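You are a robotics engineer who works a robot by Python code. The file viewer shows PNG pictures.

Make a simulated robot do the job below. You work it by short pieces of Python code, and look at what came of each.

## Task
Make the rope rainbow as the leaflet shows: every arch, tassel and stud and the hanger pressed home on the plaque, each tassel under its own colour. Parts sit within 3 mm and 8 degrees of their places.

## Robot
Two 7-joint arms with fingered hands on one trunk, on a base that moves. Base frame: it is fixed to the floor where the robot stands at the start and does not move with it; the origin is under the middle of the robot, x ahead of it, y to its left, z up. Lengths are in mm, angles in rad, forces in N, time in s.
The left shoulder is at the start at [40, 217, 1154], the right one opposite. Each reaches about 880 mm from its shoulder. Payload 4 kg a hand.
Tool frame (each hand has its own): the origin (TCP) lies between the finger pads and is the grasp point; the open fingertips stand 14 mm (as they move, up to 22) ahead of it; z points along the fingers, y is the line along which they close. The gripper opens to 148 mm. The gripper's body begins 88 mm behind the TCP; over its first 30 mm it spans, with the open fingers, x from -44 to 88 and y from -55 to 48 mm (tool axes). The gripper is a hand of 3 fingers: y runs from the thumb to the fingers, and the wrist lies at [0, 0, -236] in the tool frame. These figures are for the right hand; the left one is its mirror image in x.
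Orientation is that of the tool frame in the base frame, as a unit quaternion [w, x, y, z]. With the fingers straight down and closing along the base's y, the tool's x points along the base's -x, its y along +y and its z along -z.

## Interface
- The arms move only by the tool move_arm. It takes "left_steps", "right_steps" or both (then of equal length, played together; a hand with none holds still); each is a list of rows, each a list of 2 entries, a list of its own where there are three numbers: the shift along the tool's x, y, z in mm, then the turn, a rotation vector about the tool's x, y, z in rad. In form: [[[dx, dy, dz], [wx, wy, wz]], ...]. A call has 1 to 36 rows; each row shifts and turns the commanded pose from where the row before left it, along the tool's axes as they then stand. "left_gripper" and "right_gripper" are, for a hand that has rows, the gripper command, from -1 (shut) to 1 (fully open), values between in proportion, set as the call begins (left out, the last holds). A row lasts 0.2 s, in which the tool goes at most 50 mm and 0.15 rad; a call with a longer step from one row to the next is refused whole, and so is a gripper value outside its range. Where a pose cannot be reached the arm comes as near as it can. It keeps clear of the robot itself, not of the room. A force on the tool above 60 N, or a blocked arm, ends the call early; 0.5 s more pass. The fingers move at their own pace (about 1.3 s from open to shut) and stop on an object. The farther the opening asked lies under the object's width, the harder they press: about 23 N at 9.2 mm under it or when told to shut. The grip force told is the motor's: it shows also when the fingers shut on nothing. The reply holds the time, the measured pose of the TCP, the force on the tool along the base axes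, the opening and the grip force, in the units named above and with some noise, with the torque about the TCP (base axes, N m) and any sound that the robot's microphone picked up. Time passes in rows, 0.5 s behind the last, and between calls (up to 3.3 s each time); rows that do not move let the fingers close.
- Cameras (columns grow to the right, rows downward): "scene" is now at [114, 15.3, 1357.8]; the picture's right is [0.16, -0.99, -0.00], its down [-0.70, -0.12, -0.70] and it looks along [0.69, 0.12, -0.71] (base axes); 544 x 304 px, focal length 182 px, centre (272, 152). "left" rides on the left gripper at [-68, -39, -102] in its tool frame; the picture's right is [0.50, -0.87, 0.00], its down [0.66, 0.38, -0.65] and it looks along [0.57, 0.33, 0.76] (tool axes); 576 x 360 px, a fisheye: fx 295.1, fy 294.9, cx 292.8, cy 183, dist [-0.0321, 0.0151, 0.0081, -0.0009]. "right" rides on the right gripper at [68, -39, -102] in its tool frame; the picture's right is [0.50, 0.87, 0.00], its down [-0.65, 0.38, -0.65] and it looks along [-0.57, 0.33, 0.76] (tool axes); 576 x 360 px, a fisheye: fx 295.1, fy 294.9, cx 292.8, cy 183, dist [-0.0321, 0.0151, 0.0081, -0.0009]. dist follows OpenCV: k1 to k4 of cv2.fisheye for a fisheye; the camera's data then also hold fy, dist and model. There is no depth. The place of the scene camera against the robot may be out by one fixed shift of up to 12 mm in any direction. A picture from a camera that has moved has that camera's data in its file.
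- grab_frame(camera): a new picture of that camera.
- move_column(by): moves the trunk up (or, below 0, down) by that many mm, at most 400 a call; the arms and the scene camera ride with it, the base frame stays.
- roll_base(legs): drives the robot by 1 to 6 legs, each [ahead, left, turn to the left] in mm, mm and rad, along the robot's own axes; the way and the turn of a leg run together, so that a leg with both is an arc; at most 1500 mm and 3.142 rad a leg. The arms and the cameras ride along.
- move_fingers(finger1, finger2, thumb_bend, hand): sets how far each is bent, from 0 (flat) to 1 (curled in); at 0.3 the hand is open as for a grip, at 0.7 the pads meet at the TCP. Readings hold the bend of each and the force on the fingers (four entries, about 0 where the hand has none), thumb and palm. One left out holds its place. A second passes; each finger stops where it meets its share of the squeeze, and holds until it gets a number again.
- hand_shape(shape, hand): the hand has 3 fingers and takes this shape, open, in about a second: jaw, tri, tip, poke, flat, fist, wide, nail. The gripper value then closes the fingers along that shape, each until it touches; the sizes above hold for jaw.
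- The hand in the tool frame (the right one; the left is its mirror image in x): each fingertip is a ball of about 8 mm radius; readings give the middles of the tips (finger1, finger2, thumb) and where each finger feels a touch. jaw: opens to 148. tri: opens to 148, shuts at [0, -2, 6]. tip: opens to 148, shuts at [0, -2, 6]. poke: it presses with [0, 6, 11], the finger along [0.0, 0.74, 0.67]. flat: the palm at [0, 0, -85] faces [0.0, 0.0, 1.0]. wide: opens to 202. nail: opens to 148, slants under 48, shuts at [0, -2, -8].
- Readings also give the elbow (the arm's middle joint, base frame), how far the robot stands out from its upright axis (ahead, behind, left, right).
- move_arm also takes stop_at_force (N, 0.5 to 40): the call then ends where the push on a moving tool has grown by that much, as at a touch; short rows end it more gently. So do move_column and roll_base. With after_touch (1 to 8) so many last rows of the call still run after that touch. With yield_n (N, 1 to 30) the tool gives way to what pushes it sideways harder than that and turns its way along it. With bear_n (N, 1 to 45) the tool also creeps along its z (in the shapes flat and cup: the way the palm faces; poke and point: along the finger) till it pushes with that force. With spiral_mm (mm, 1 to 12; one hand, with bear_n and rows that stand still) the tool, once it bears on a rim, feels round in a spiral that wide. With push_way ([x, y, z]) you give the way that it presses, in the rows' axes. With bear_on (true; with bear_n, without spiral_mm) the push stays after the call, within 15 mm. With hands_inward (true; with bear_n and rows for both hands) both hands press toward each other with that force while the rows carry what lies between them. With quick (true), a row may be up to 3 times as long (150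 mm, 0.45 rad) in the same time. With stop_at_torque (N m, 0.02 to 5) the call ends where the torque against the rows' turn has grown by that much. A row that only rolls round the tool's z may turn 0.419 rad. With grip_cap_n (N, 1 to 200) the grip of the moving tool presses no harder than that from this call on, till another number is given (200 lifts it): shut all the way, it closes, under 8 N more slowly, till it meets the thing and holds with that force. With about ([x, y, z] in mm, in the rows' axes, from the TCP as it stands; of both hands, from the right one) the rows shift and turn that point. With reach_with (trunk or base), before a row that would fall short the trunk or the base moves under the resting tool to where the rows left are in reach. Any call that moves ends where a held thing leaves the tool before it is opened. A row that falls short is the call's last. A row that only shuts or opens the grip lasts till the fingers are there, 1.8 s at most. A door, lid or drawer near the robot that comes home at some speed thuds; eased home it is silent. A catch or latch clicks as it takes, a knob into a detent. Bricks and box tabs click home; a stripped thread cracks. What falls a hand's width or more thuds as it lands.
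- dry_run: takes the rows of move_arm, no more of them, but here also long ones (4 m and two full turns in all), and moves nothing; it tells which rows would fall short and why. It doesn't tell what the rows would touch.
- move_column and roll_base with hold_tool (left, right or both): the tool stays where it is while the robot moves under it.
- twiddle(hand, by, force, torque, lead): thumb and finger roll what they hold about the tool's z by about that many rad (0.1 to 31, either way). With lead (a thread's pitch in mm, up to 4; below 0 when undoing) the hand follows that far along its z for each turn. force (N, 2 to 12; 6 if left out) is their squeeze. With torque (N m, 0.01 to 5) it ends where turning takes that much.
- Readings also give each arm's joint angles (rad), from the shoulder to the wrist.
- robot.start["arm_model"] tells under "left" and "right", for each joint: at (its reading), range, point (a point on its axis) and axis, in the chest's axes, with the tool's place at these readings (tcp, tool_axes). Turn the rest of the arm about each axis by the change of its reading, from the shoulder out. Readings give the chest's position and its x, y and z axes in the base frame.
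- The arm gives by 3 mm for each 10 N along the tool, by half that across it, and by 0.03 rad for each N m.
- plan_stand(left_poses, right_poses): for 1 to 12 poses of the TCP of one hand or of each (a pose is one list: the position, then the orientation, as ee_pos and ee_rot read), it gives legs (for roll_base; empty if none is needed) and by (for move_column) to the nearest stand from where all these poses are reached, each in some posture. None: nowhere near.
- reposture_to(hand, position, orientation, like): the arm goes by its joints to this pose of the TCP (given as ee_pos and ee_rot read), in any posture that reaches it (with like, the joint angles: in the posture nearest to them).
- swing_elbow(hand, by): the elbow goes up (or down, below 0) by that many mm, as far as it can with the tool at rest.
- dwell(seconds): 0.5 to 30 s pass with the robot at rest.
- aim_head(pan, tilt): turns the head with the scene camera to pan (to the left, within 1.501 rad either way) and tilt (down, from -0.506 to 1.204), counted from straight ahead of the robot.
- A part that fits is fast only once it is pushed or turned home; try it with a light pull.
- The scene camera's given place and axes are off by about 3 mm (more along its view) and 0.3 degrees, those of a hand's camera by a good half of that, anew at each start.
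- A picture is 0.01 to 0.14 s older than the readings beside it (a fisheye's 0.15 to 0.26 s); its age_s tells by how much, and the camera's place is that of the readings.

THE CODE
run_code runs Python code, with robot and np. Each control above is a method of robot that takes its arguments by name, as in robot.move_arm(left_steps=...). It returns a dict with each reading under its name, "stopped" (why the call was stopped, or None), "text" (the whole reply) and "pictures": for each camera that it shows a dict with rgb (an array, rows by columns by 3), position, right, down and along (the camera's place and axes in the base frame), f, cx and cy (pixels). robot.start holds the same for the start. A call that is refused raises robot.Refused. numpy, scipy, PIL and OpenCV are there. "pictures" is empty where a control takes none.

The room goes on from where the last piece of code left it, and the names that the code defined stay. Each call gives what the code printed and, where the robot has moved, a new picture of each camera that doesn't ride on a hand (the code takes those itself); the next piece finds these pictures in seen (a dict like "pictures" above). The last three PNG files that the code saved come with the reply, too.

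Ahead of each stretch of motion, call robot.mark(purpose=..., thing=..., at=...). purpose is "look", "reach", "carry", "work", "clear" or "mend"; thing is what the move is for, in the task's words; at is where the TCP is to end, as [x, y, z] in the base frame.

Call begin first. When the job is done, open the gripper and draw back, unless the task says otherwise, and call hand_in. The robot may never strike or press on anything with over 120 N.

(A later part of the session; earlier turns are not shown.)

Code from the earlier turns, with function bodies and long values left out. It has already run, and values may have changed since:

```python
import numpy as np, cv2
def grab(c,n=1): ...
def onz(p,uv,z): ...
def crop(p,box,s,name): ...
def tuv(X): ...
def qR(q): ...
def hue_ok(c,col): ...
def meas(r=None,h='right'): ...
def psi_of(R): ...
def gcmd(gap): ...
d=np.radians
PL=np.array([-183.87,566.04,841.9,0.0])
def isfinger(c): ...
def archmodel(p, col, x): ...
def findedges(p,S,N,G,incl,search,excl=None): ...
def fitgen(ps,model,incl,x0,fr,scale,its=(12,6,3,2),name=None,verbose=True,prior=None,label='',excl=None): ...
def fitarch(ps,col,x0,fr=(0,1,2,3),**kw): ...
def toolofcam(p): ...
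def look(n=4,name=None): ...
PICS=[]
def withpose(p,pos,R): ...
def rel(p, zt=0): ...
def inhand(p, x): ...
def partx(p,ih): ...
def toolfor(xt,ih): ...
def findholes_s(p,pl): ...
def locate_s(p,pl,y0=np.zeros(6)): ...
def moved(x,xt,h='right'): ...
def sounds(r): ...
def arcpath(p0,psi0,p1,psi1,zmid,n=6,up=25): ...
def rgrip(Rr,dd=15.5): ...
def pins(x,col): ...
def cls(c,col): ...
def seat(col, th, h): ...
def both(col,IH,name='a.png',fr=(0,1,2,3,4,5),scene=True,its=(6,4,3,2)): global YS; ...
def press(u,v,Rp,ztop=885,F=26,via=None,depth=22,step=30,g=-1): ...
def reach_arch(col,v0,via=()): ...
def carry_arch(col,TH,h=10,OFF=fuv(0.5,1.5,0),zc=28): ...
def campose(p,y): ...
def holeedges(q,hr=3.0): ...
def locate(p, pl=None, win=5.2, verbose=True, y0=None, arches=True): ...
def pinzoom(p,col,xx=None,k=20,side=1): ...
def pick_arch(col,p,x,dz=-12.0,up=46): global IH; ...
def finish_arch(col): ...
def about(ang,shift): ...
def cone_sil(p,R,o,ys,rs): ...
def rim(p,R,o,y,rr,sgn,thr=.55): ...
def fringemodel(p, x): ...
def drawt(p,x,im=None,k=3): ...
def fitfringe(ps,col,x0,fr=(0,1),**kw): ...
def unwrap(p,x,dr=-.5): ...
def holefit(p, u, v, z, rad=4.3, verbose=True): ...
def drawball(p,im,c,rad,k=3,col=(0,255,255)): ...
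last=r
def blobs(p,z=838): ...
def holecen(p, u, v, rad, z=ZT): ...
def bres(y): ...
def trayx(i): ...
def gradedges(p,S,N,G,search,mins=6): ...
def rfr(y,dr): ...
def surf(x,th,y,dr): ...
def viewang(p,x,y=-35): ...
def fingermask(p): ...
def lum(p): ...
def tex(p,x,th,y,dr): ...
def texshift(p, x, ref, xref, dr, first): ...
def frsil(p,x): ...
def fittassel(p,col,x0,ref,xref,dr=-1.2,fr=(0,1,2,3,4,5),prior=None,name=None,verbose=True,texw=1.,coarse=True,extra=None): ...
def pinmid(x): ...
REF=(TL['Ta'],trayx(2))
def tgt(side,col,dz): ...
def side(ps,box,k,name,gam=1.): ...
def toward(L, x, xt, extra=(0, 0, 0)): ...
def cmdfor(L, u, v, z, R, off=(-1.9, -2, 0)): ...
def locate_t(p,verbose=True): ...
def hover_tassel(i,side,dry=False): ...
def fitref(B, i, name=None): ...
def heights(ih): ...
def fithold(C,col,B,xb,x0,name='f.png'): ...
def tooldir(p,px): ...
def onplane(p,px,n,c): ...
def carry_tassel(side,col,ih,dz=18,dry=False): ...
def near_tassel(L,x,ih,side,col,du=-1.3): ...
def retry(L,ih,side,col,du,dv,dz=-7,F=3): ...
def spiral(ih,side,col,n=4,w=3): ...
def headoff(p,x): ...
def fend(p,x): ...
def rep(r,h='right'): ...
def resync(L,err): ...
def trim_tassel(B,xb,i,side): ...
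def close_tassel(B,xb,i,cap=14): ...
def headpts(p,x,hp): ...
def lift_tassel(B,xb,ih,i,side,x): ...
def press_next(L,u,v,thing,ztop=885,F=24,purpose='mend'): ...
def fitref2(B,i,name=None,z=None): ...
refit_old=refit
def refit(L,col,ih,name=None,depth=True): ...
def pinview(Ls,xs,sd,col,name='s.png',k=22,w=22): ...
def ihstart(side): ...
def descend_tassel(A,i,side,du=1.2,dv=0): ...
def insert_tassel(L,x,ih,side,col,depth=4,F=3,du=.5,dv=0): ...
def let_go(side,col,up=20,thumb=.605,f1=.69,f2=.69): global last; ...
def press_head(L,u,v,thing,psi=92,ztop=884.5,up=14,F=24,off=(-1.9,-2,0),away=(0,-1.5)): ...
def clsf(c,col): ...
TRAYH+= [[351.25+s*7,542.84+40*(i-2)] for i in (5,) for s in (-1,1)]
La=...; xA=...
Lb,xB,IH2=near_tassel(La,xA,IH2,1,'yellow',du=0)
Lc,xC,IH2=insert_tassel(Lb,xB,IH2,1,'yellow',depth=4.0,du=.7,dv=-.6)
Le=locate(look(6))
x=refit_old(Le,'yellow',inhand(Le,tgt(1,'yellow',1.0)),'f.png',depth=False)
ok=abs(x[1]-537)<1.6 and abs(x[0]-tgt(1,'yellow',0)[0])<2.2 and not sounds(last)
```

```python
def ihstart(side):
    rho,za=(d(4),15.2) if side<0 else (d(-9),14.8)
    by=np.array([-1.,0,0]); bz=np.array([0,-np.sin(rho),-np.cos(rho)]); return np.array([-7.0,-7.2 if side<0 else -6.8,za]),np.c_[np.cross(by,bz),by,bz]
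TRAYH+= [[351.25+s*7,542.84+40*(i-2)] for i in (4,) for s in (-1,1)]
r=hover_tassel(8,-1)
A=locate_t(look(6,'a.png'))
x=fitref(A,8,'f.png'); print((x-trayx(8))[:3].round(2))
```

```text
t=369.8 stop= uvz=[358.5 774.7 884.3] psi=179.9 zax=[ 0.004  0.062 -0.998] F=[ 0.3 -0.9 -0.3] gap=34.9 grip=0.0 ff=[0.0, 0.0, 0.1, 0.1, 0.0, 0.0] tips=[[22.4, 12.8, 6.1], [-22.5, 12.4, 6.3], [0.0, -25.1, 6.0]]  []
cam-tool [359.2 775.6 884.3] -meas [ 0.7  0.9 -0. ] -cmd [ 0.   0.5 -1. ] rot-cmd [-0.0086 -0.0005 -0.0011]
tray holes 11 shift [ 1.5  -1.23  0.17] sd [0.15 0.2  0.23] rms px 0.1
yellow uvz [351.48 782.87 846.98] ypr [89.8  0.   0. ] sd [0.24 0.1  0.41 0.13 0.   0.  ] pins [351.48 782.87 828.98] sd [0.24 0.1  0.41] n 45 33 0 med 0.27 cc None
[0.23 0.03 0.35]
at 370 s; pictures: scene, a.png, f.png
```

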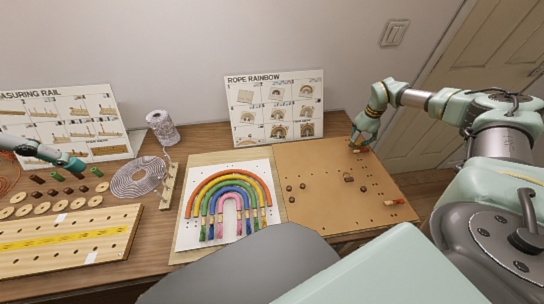

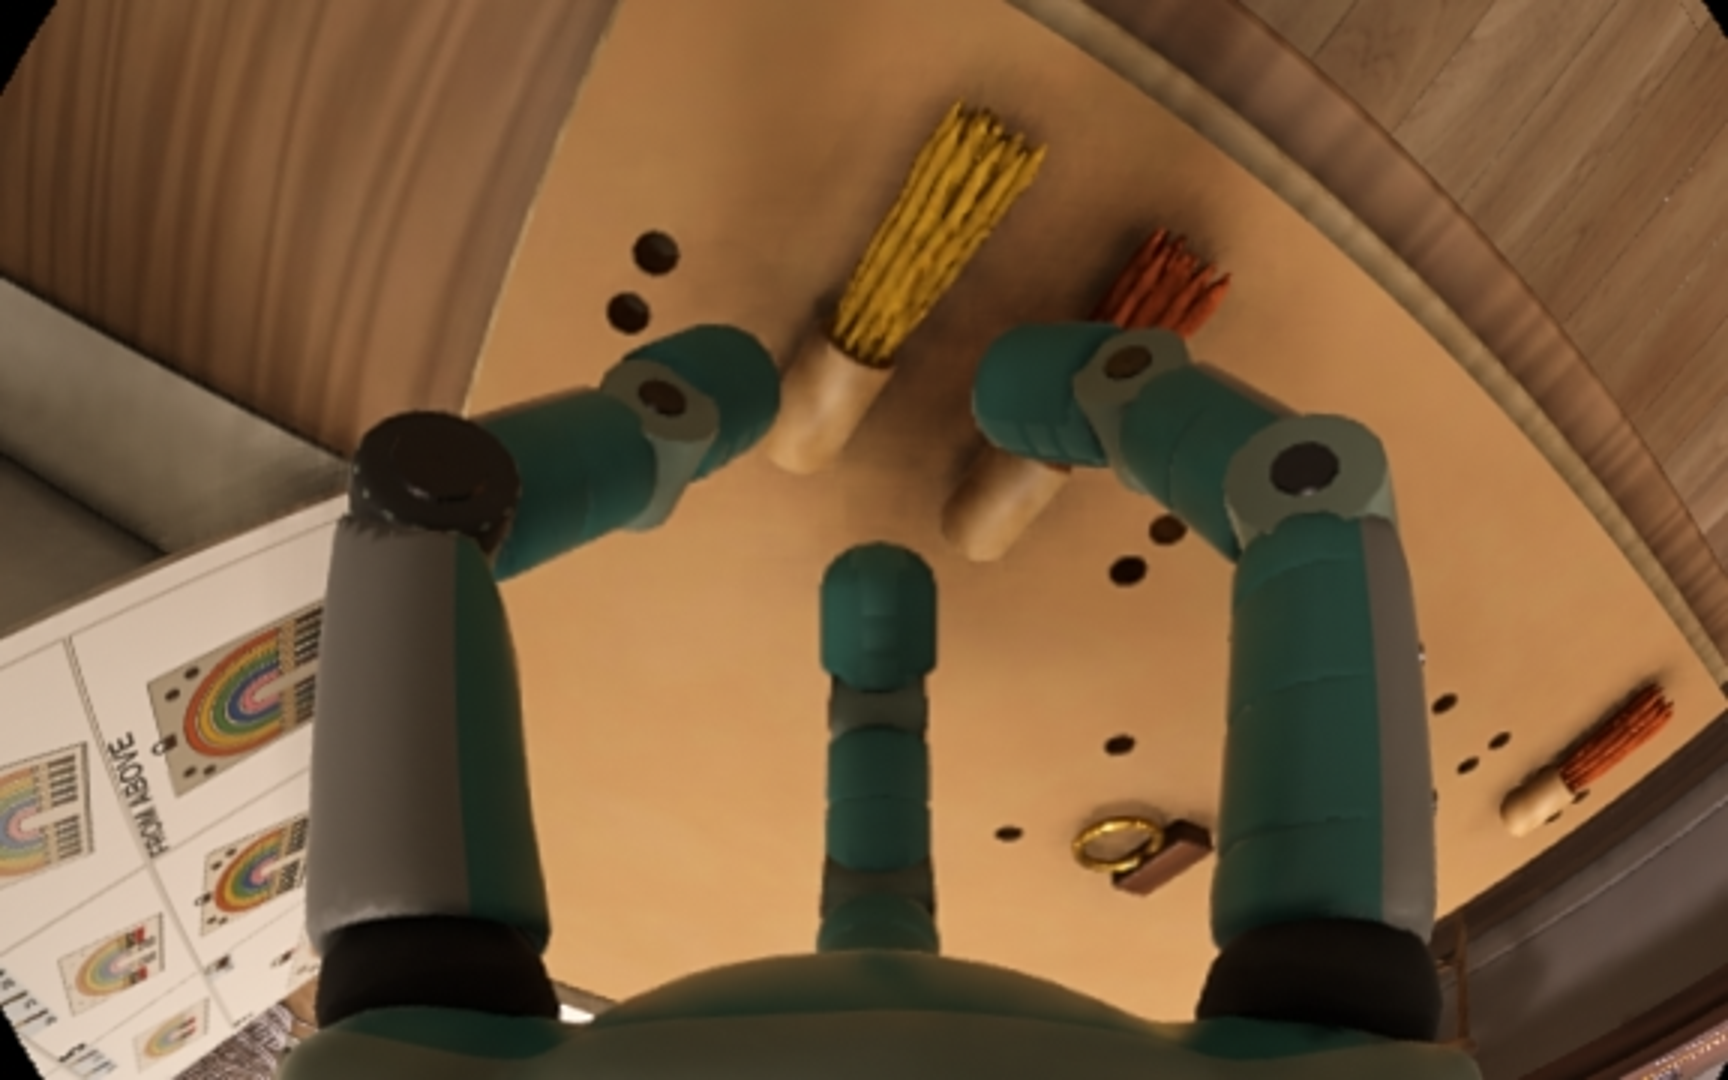

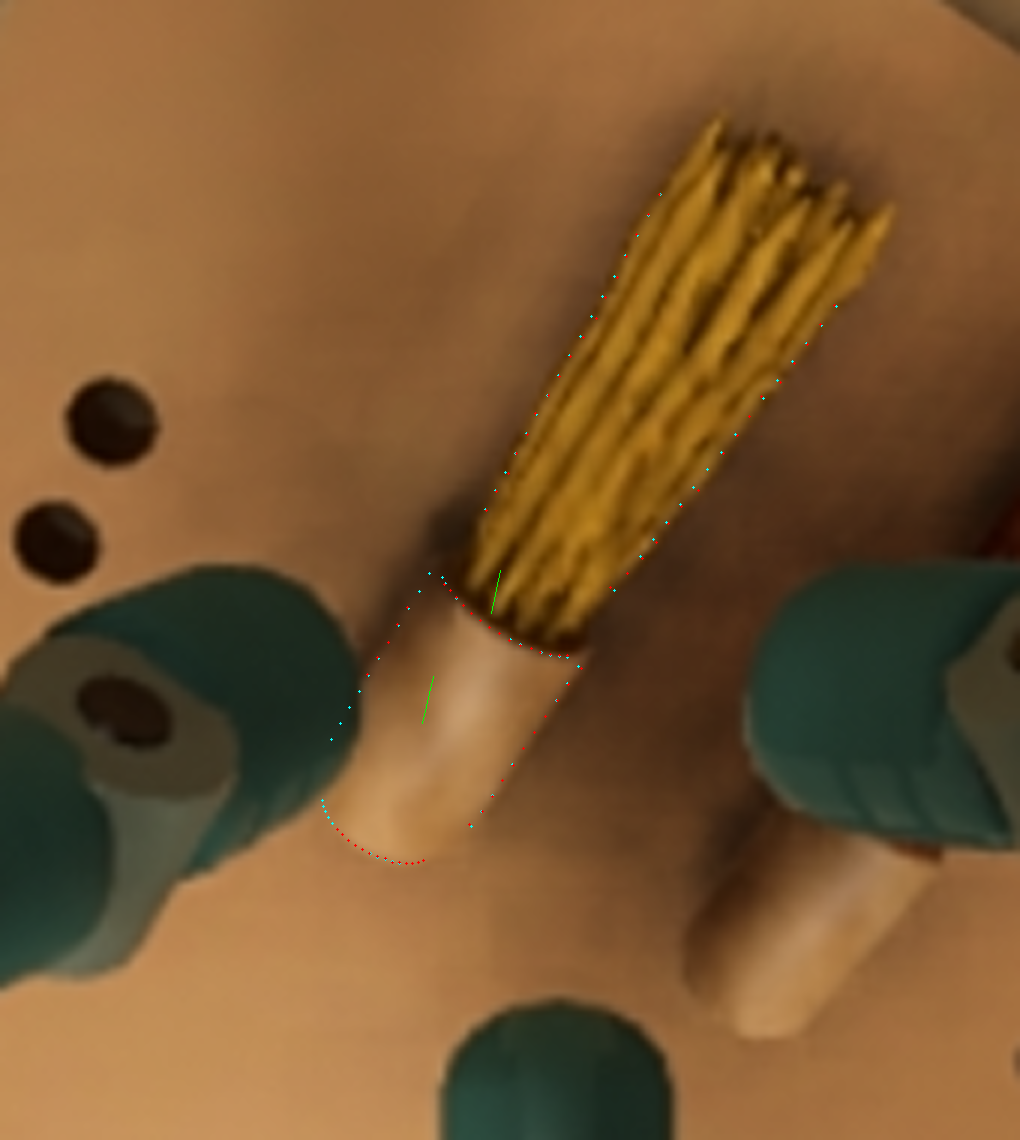

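```python
B,xb=descend_tassel(A,8,-1,du=.8,dv=1.0)
e=inhand(B,xb)[0]-ihstart(-1)[0]
if abs(e[0])<1.3 and abs(e[1])<1.1 and e[2]<1.2 and not last['stopped']: C,xc,IH=close_tassel(B,xb,8)
```

```text
t=371.5 stop= uvz=[358.2 775.9 860.4] psi=179.8 zax=[-0.006  0.072 -0.997] F=[-0.7 -0.9 -0.4] gap=34.9 grip=0.1 ff=[0.0, 0.1, 0.0, 0.1, 0.0, 0.0] tips=[[22.4, 12.8, 6.1], [-22.5, 12.4, 6.3], [0.0, -25.1, 6.0]]  []
cam-tool [358.1 776.1 861. ] -meas [-0.1  0.2  0.6] -cmd [ 0.5 -0.2 -1.2] rot-cmd [-0.0077  0.0066 -0.0027]
tray holes 9 shift [-0.37 -0.19  0.07] sd [0.14 0.18 0.22] rms px 0.07
yellow uvz [351.3  782.79 846.63] ypr [89.8  0.   0. ] sd [0.05 0.07 0.   0.13 0.   0.  ] pins [351.3  782.79 828.63] sd [0.05 0.07 0.  ] n 45 25 0 med 0.37 cc None
in hand [-6.29 -6.03 14.99] want [-7.  -7.2 15.2]
at 371 s; pictures: scene, f.png
```

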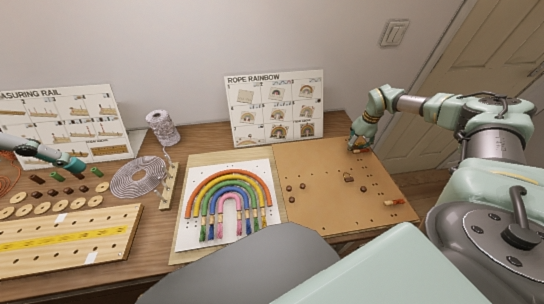

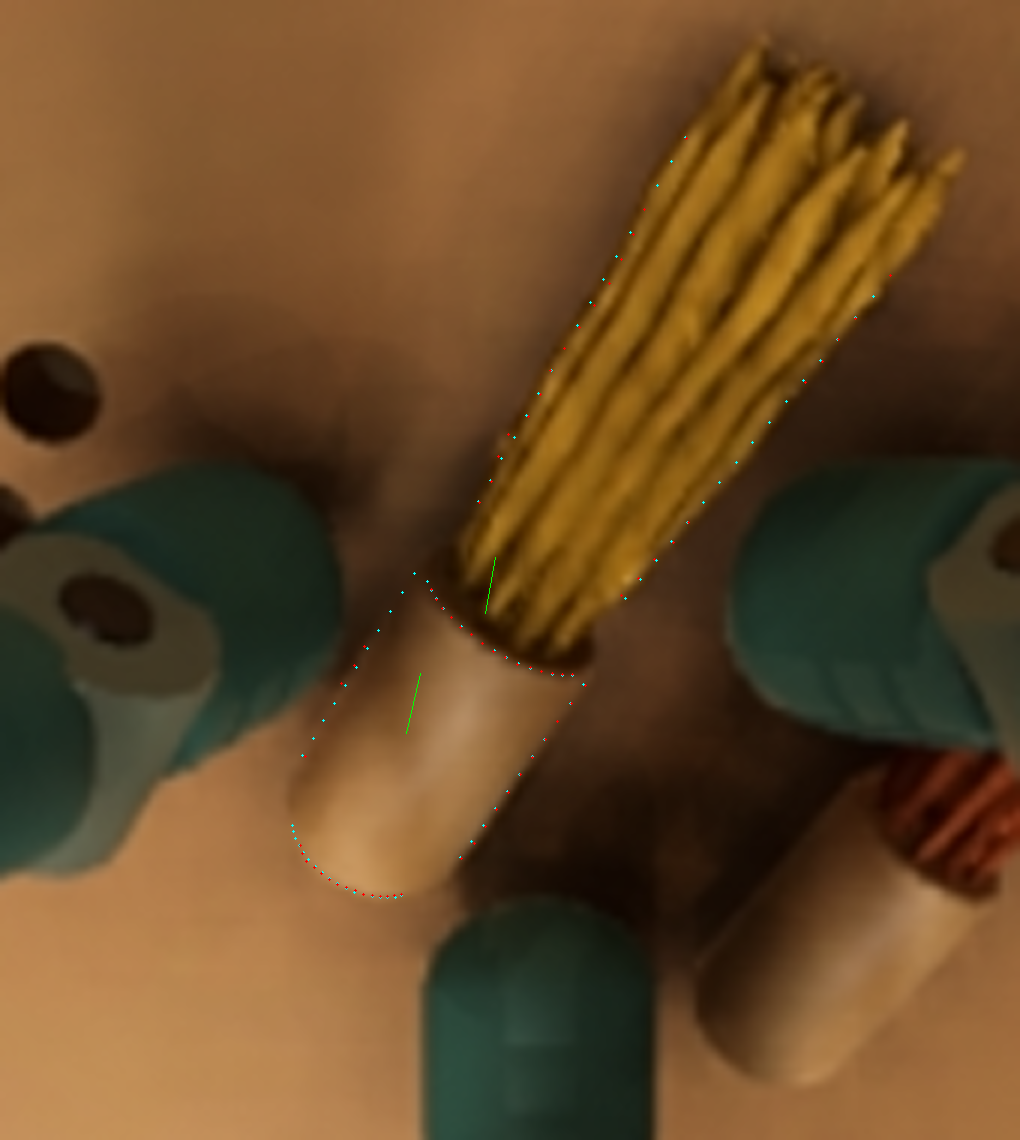

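```python
C,xc,IH=close_tassel(B,xb,8)
```

```text
t=373.5 stop= uvz=[357.7 775.7 860.7] psi=179.8 zax=[-0.006  0.07  -0.998] F=[ 1.7 -0.   0.2] gap=16.9 grip=13.7 ff=[12.0, 7.8, 0.0, 0.0, 13.4, 0.0] tips=[[4.9, 6.5, 5.1], [-7.3, 5.8, 2.1], [0.4, -19.6, 6.4]]  []
[[4.1, 1.9, 4.6], [-5.4, 2.5, 7.2], [-1.4, -15.3, 6.0]] [0.7, 0.71, 0.63]
cam-tool [358.9 776.1 860.8] -meas [1.2 0.4 0.1] -cmd [ 1.4 -0.3 -1.4] rot-cmd [-0.0087  0.0059 -0.0026]
tray holes 9 shift [ 0.3  -0.36 -0.11] sd [0.23 0.23 0.34] rms px 0.08
coarse roll [0.87 0.  ]
yellow uvz [349.31 783.56 847.05] ypr [82.7 -1.8 -0.4] sd [0.29 0.11 0.38 0.17 0.4  0.8 ] pins [349.88 783.61 829.06] sd [0.4  0.3  0.38] n 34 19 18 med 0.37 cc 0.85
in hand [-9.78 -6.99 14.25] tips [[-13.2, -14.6, 1.7], [-14.2, -2.6, 5.2], [12.2, -6.9, 2.3]]
at 373 s; pictures: scene, f.png
```

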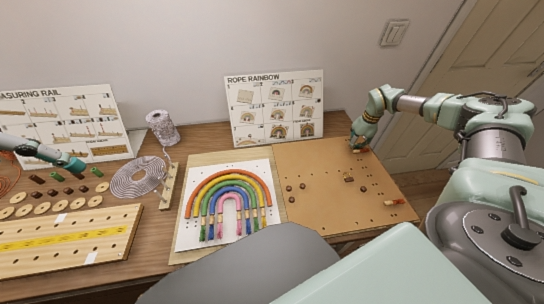

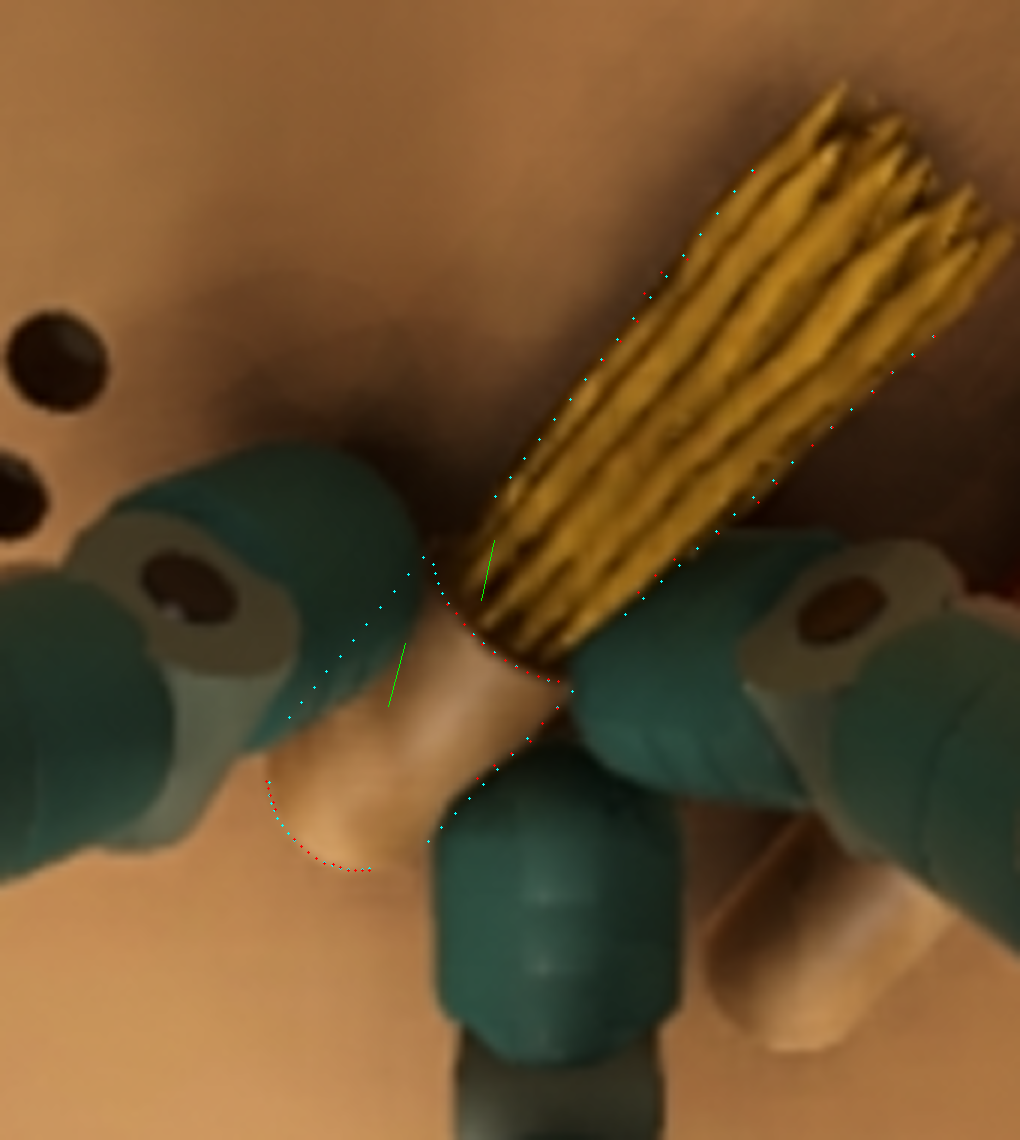

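```python
D,xd,IH=lift_tassel(B,xb,IH,8,-1,xc)
P,R=toolfor(tgt(-1,'yellow',4),IH); print(tuv(P),tuv(R[:,2]).round(3),np.degrees(psi_of(R)))
carry_tassel(-1,'yellow',IH,dry=True)
S=grab('scene',4); crop(S,(120,100,240,240),8,'a.png')
```

```text
t=375.1 stop= uvz=[360.2 774.6 875. ] psi=179.8 zax=[-0.006  0.07  -0.998] F=[0.8 0.9 0.7] gap=16.2 grip=14.3 ff=[13.4, 7.9, 0.1, 0.1, 15.9, 0.0] tips=[[5.5, 4.6, 6.4], [-6.8, 5.2, 2.1], [0.2, -19.9, 6.5]]  []
[[3.7, 0.7, 6.1], [-4.5, 0.6, 8.3], [-0.9, -16.0, 6.3]]
cam-tool [359.3 775.6 876.7] -meas [-0.9  1.   1.7] -cmd [ 0.9 -0.2 -0.5] rot-cmd [-0.008   0.0077 -0.0025]
tray holes 10 shift [ 0.11 -0.38 -1.12] sd [0.25 0.24 0.34] rms px 0.11
coarse roll [ 0.85 -1.5 ]
yellow uvz [349.18 784.25 861.15] ypr [81.6 -3.7 -1. ] sd [0.36 0.12 0.47 0.16 0.44 0.84] pins [350.38 784.41 843.19] sd [0.48 0.3  0.48] n 24 19 18 med 0.45 cc 0.83
in hand [-10.19  -8.04  15.06] tips [[-11.9, -15.7, 0.8], [-14.4, -4.0, 5.9], [11.6, -7.1, 2.6]]
[-299.13256886  524.65395319  867.6551544 ] [ 0.049  0.081 -0.995] 97.855205815583
20 every row is in reach
right fingertips at the last pose, as now bent (base frame): [[400.0, 445.0, 877.0], [412.0, 451.0, 882.0], [417.0, 425.0, 879.0]]
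at 375 s; pictures: scene, f.png, a.png
```

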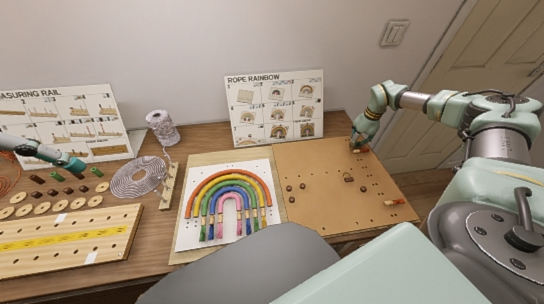

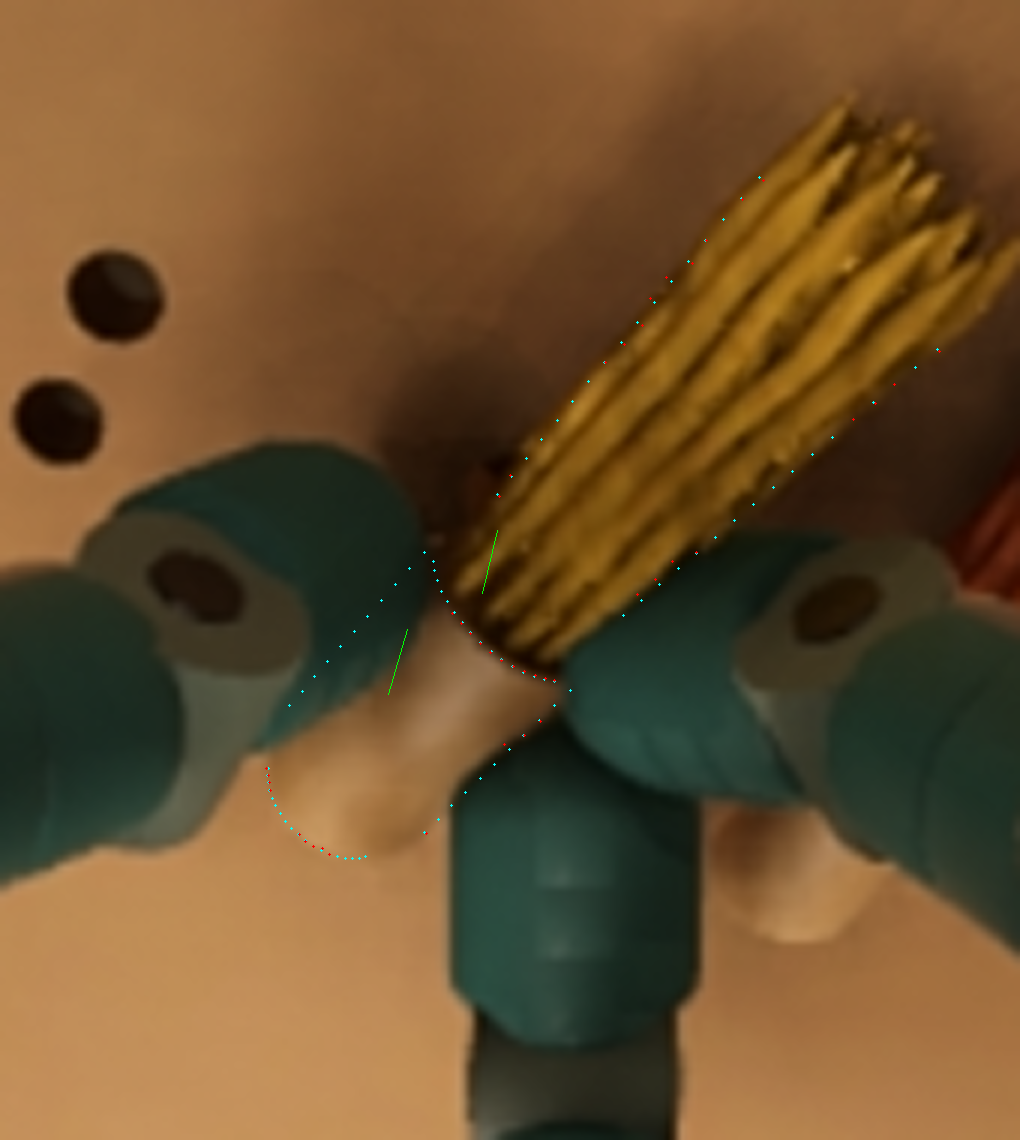

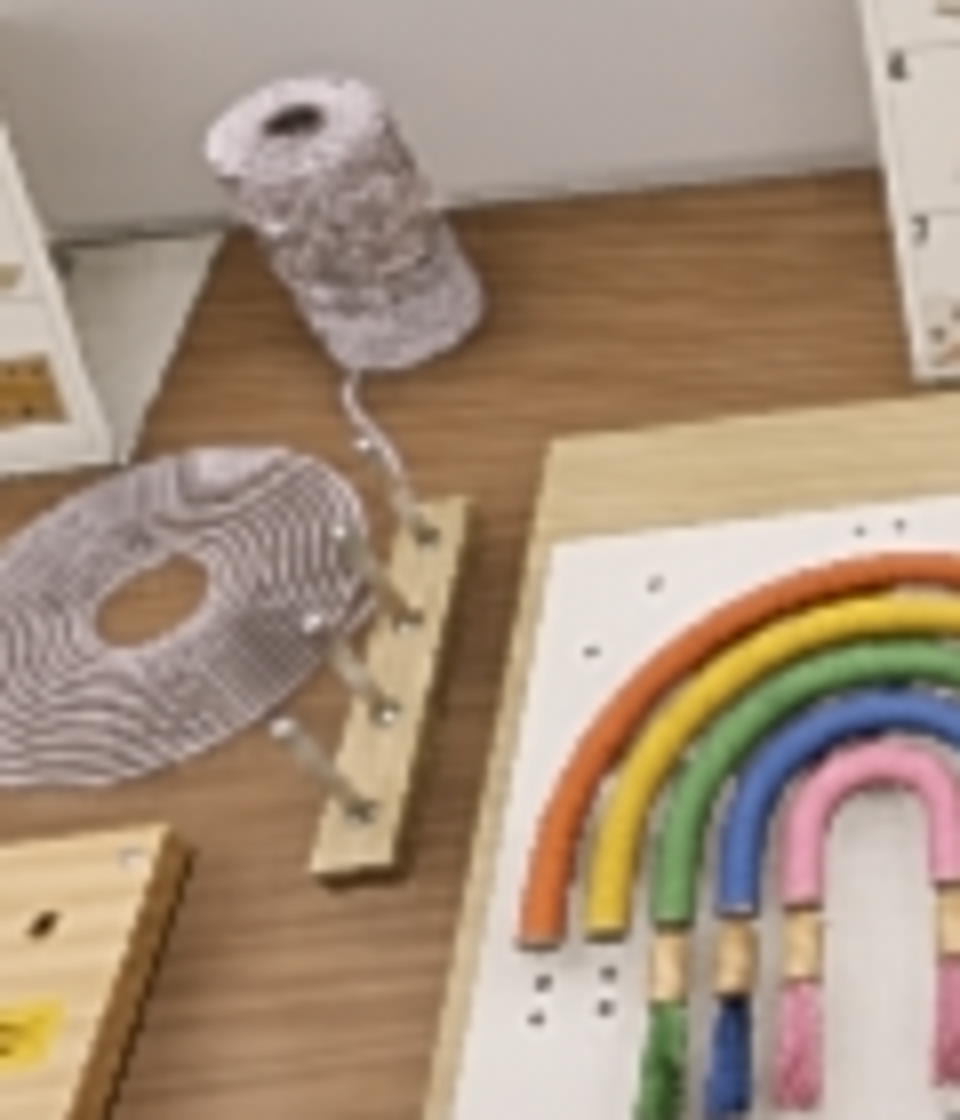

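```python
for b,t in [((360,808),(282,728)),((385,712),(313,622)),((408,620),(340,530)),((428,535),(363,443))]:
    Xb=onz(S,np.array([120+b[0]/8-.5,100+b[1]/8-.5]),846)[0]
    zs=np.arange(850,980,1.); Xs=np.array([onz(S,np.array([120+t[0]/8-.5,100+t[1]/8-.5]),z)[0] for z in zs]); k=np.linalg.norm((Xs-Xb)[:,:2],axis=1).argmin(); print(tuv(Xb).round(),tuv(Xs[k]).round())
print('orange end',tuv(onz(S,np.array([120+540/8-.5,100+940/8-.5]),851)[0]))
HREF=(B,xb.copy())
La,xA,IH2=carry_tassel(-1,'yellow',IH)
print(IH2[0].round(2),IH[0].round(2),heights(IH2)); x1=fittassel(La,'yellow',xA,D,xd,coarse=True,refcol='yellow'); print(tgt(-1,'yellow',10))
```

```text
[-412.  636.  846.] [-412.  636.  916.]
[-411.  684.  846.] [-410.  685.  919.]
[-411.  734.  846.] [-411.  735.  918.]
[-411.  786.  846.] [-412.  785.  919.]
orange end [-323.37433648  560.22270015  851.        ]
t=380.1 stop= uvz=[-300.4  521.5  885. ] psi=98.2 zax=[ 0.042  0.073 -0.996] F=[ 0.4  0.3 -0.4] gap=16.6 grip=13.9 ff=[12.9, 9.2, 0.0, 0.1, 14.2, 0.0] tips=[[5.1, 4.1, 4.8], [-9.2, 2.3, 3.1], [0.2, -19.9, 6.5]]  []
cam-tool [-299.5  523.6  884.4] -meas [ 0.9  2.1 -0.6] -cmd [-0.9  0.4  1.7] rot-cmd [-0.0073  0.0052  0.0051]
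locate holes 2 arch pts [144, 155, 97, 115, 150] shift [-0.3   0.32 -0.09] rot [0.0002 0.0021 0.0005] sd [0.22 0.3  0.28] med px 0.2
yellow uvz [-290.83  536.76  869.74] ypr [-3.1 -4.6  4.9] sd [0.15 0.32 0.41 0.22 0.4  0.84] pins [-292.45  535.41  851.87] sd [0.34 0.44 0.42] n 23 24 18 med 0.64 cc 0.79
   change [ 2.15  0.52 -0.73] [-3.4 -4.2  4.5] edges [(1, np.float64(0.42)), (8, np.float64(0.3)), (15, np.float64(0.05))]
[-10.35 -10.21  15.91] [-10.19  -8.04  15.06] [[-12.8, -16.9, 0.9], [-14.3, -3.0, 4.7], [9.6, -7.3, 3.5]]
yellow uvz [-290.92  536.91  869.53] ypr [-3.2 -4.2  4.9] sd [0.16 0.36 0.45 0.21 0.41 0.78] pins [-292.52  535.68  851.64] sd [0.32 0.47 0.45] n 24 24 18 med 0.59 cc 0.76
[-291.87  537.04  859.9     0.      0.      0.  ]
at 380 s; pictures: scene, f.png
```

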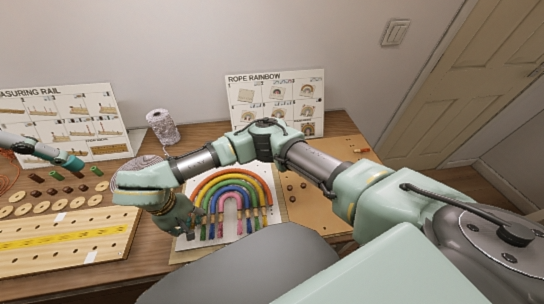

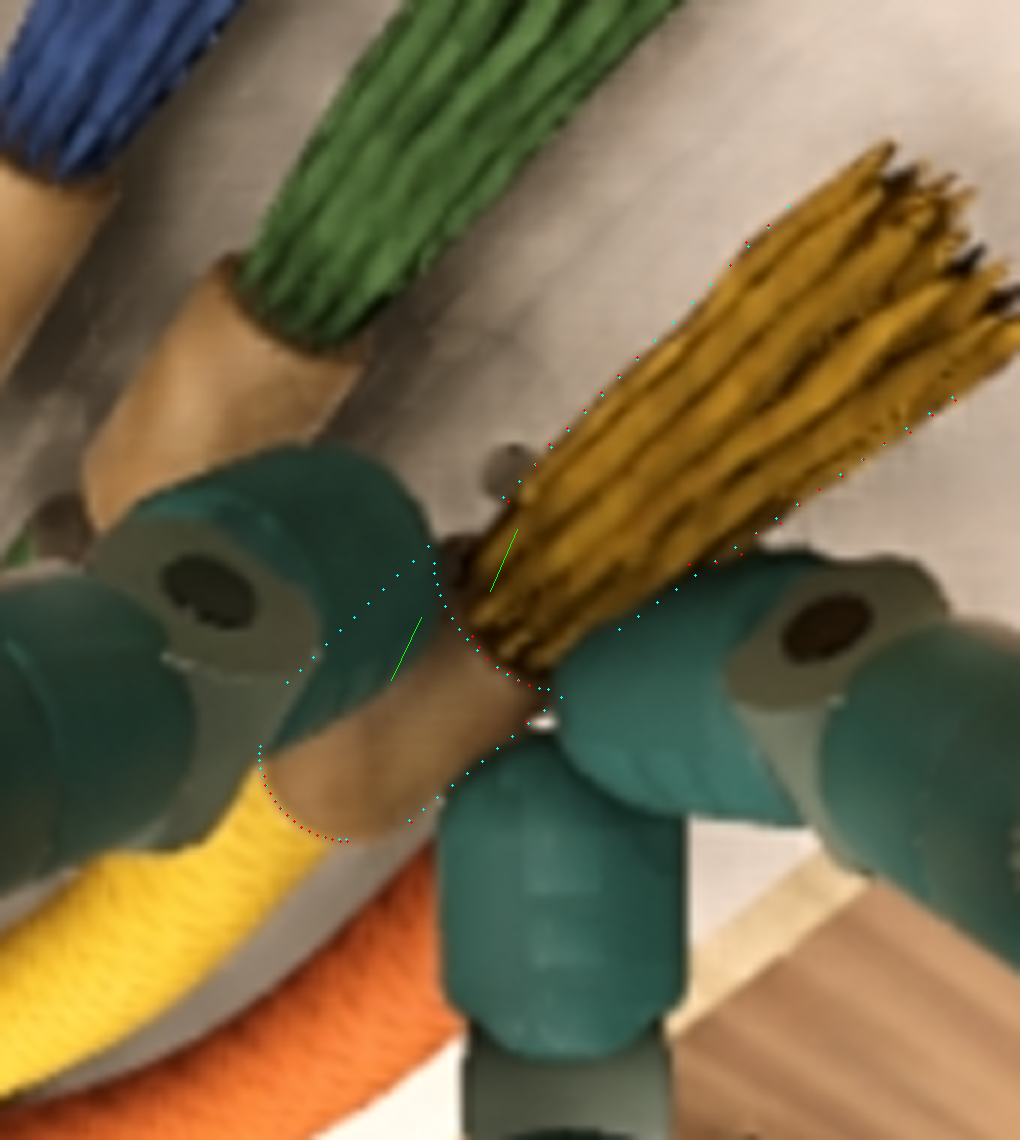

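```python
xA=(xA+x1)/2; HREF=(La,xA.copy()); IH2=inhand(La,xA)
Lb,xB,IH2=near_tassel(La,xA,IH2,-1,'yellow',du=-1.0)
x1=fittassel(Lb,'yellow',xB,B,xb,coarse=False,refcol='yellow',name='f.png'); print(heights(IH2)); crop(Lb,(0,0,576,360),3,'a.png')
```

```text
t=382.2 stop= uvz=[-301.6  520.9  873.8] psi=100.9 zax=[ 0.124  0.153 -0.98 ] F=[0.8 0.4 0. ] gap=16.6 grip=13.6 ff=[12.0, 9.1, 0.0, 0.0, 13.7, 0.0] tips=[[5.1, 4.1, 4.8], [-9.2, 2.3, 3.1], [0.2, -19.9, 6.5]]  []
cam-tool [-300.2  522.7  873.5] -meas [ 1.3  1.7 -0.3] -cmd [ 0.8  0.9 -0.1] rot-cmd [-0.0078  0.0038 -0.002 ]
locate holes 1 arch pts [143, 173, 100, 102, 174] shift [-2.54 -0.04  1.2 ] rot [-0.0004  0.0003  0.0028] sd [0.3  0.36 0.29] med px 0.14
yellow uvz [-293.54  537.1   861.75] ypr [ 0.   1.1 -0.5] sd [0.12 0.31 0.36 0.17 0.4  0.71] pins [-293.39  537.44  843.75] sd [0.27 0.42 0.35] n 23 27 15 med 0.49 cc 0.9
   change [-0.25  0.16 -0.09] [ 0.3  1.1 -0.3] edges [(1, np.float64(-0.74)), (10, np.float64(0.85)), (16, np.float64(0.16))]
  off [-1.52  0.4   1.85]
yellow uvz [-293.55  537.05  861.7 ] ypr [-0.1  1.5 -0.6] sd [0.14 0.37 0.43 0.19 0.45 0.82] pins [-293.37  537.52  843.71] sd [0.3  0.5  0.43] n 24 31 16 med 0.73 cc 0.8
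[[-12.6, -17.0, 1.6], [-14.0, -3.0, 5.1], [9.9, -7.5, 3.8]]
at 382 s; pictures: scene, f.png, a.png
```

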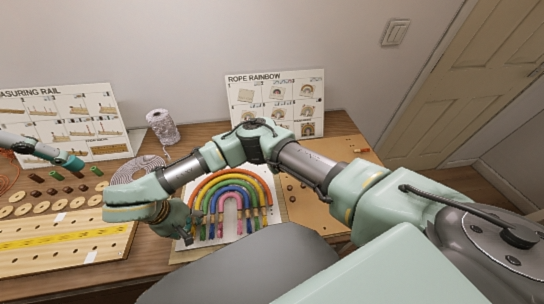

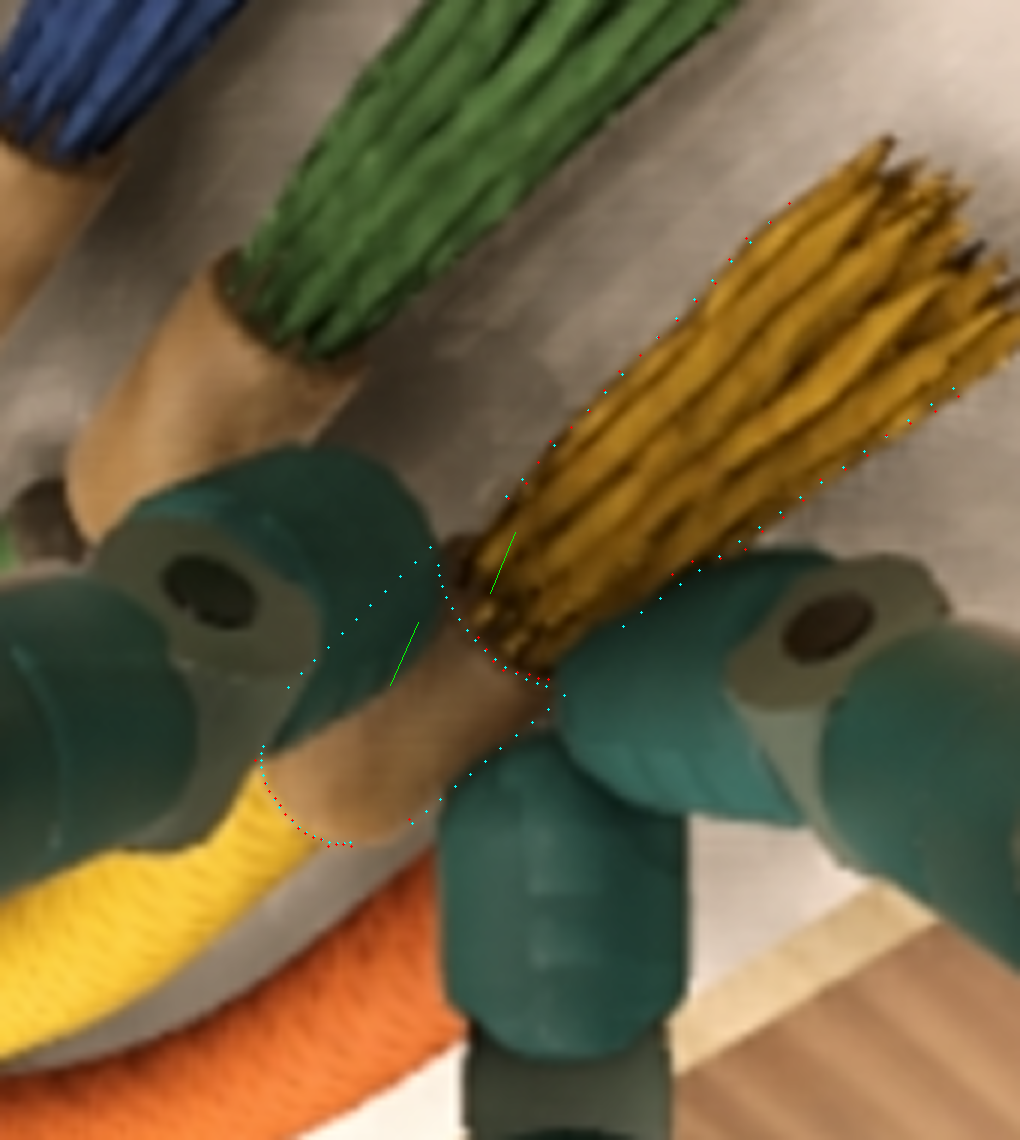

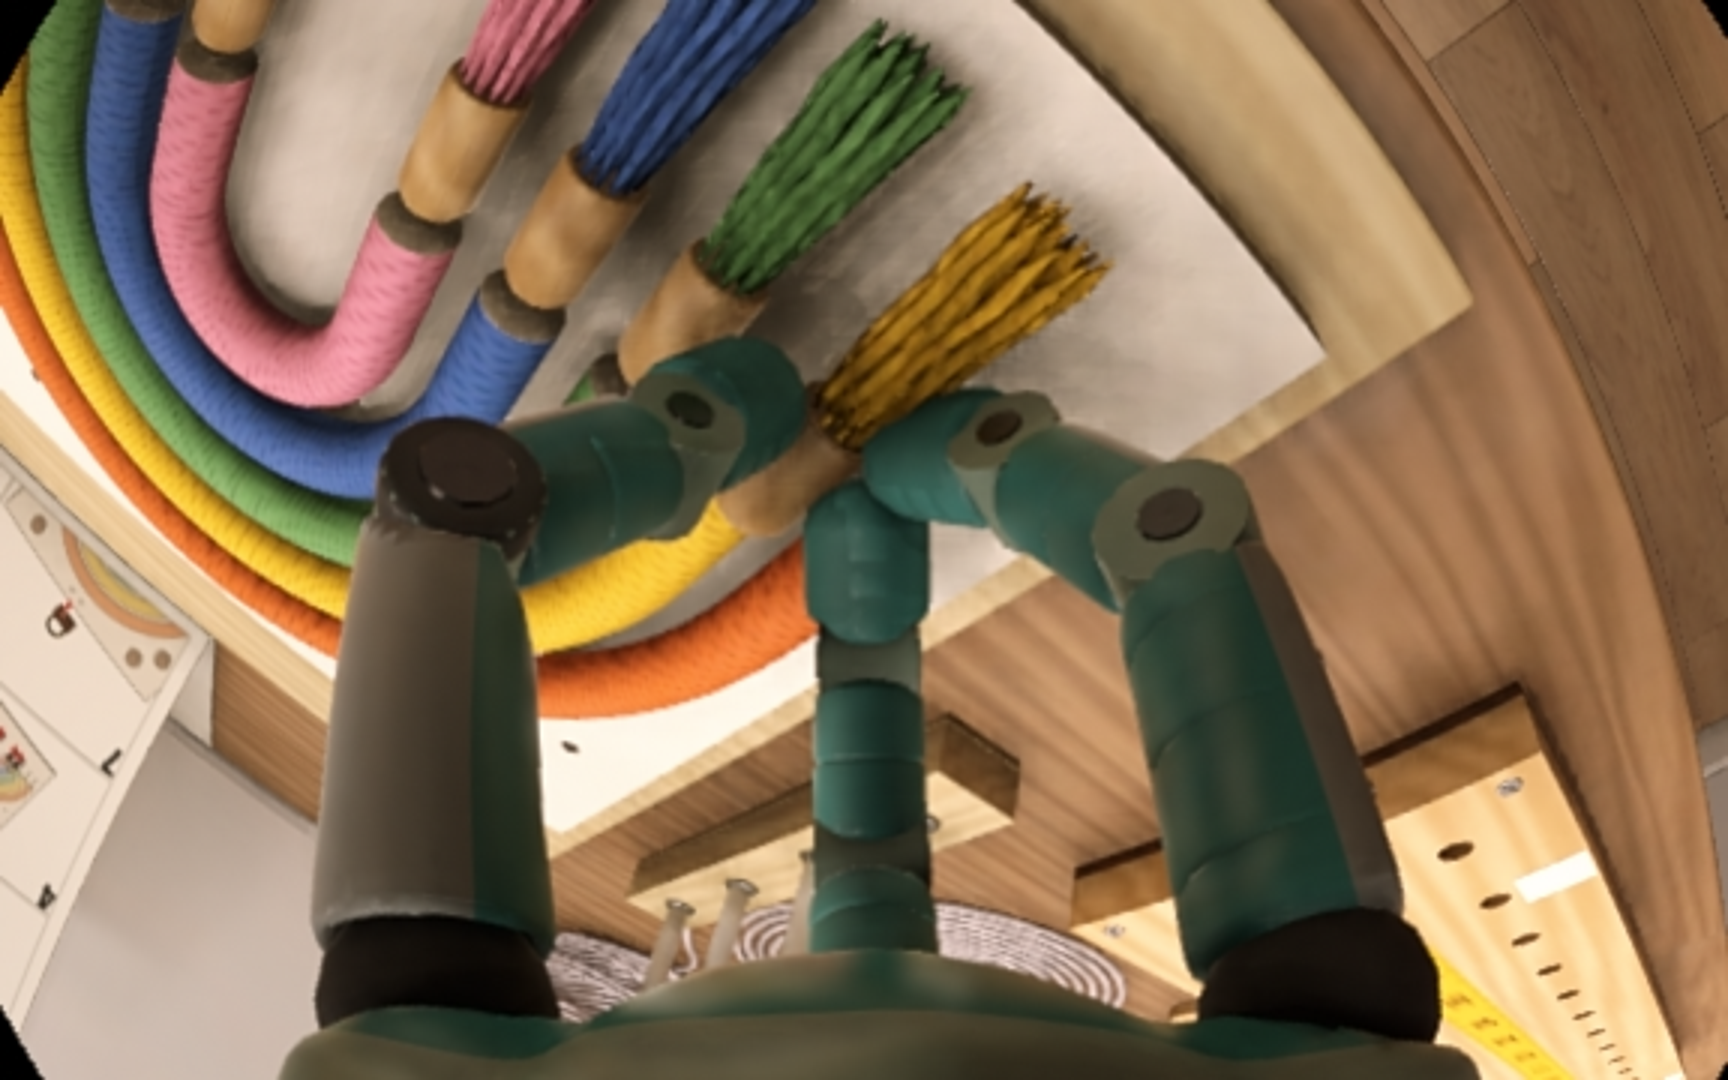

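```python
def localoff(L,sd,cols):
    out=[]
    for col in cols:
        x0=tgt(sd,col,0); x=fittassel(L,col,x0,*REF,coarse=False,texw=0,fr=(0,1,3),verbose=False); out.append((col,(x-x0)[:2].round(2).tolist(),round(float(np.degrees(x[3])),1),headoff(L,x)))
    return out
for o in localoff(Lb,-1,['green','blue','pink'])+localoff(La,-1,['green','blue','pink']): print(o)
for p in PICS[-32:]:
    q=tuv(toolofcam(p)[0])
    if -285<q[0]<-270 and q[2]<875:
        print(q.round(1)); 
        for o in localoff(locate(p,verbose=False),-1,['blue','pink']): print('   ',o)
```

```text
('green', [-0.07, -0.4], 0.6, [(14, np.float64(-0.11)), (16, np.float64(0.37)), (12, np.float64(0.47))])
('blue', [-0.07, -0.26], -0.1, [(22, np.float64(0.01)), (16, np.float64(0.33)), (18, np.float64(0.31))])
('pink', [0.02, -0.17], -0.3, [(21, np.float64(-0.11)), (16, np.float64(0.16)), (19, np.float64(0.19))])
('green', [0.05, -0.12], 0.1, [(14, np.float64(0.11)), (16, np.float64(0.07)), (11, np.float64(-0.08))])
('blue', [-0.13, 0.07], 0.4, [(21, np.float64(0.28)), (16, np.float64(0.16)), (19, np.float64(0.11))])
('pink', [-0.13, 0.09], 0.1, [(21, np.float64(0.24)), (16, np.float64(0.11)), (19, np.float64(0.03))])
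[-277.4  528.7  872.6]
    ('blue', [-0.22, 0.09], 0.3, [(13, np.float64(0.17)), (16, np.float64(0.03)), (0, None)])
    ('pink', [-0.39, 0.13], -0.5, [(21, np.float64(0.27)), (16, np.float64(-0.0)), (19, np.float64(0.02))])
[-276.9  526.1  868.8]
    ('blue', [-0.05, 0.17], 0.2, [(13, np.float64(0.13)), (15, np.float64(0.01)), (0, None)])
    ('pink', [-0.33, 0.27], -0.5, [(22, np.float64(0.28)), (16, np.float64(0.07)), (19, np.float64(-0.01))])
[-278.7  527.6  864.8]
    ('blue', [-0.0, 0.15], 0.2, [(12, np.float64(0.08)), (16, np.float64(0.06)), (0, None)])
    ('pink', [-0.26, 0.17], -0.5, [(20, np.float64(0.38)), (16, np.float64(-0.01)), (18, np.float64(-0.02))])
[-280.1  525.6  866.1]
    ('blue', [0.08, 0.2], 0.1, [(7, np.float64(0.02)), (9, np.float64(0.2)), (0, None)])
    ('pink', [-0.29, 0.25], -0.3, [(20, np.float64(0.29)), (16, np.float64(0.05)), (18, np.float64(-0.04))])
at 382 s; pictures: none, as the robot has not moved
```

```python
Lc,xC,IH2=insert_tassel(Lb,xB,IH2,-1,'yellow',depth=4.0,du=-.4,dv=-1.0)
for o in localoff(Lc,-1,['green','blue']): print(o)
```

```text
t=384.0 stop= uvz=[-300.2  522.   869.6] psi=101.0 zax=[ 0.119  0.133 -0.984] F=[-1.6 -1.4  0.8] gap=16.5 grip=14.2 ff=[11.9, 10.3, 0.1, 0.0, 13.3, 0.0] tips=[[5.1, 4.1, 4.8], [-9.2, 2.3, 3.1], [0.2, -19.9, 6.5]]  []
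cam-tool [-298.9  522.2  869.3] -meas [ 1.2  0.2 -0.3] -cmd [0.7 1.3 1.1] rot-cmd [-0.0048  0.0001 -0.0014]
locate holes 1 arch pts [143, 151, 78, 133, 161] shift [-0.5   0.42  0.12] rot [-0.001   0.0017  0.0021] sd [0.29 0.36 0.3 ] med px 0.14
yellow uvz [-290.37  537.14  856.01] ypr [-0.   0.4  1.4] sd [0.13 0.35 0.41 0.15 0.39 0.73] pins [-290.82  537.27  838.02] sd [0.29 0.45 0.4 ] n 26 28 17 med 0.51 cc 0.84
   change [ 0.    0.27 -0.17] [-0.   0.3  1.6] edges [(1, np.float64(-0.06)), (9, np.float64(0.97)), (17, np.float64(-0.02))]
  off [ 1.05  0.23 -3.88]
('green', [0.0, -0.53], 1.5, [(10, np.float64(-0.39)), (15, np.float64(-0.05)), (5, np.float64(0.63))])
('blue', [-0.12, -0.1], -0.1, [(20, np.float64(0.09)), (16, np.float64(0.27)), (19, np.float64(0.18))])
at 384 s; pictures: scene, f.png
```

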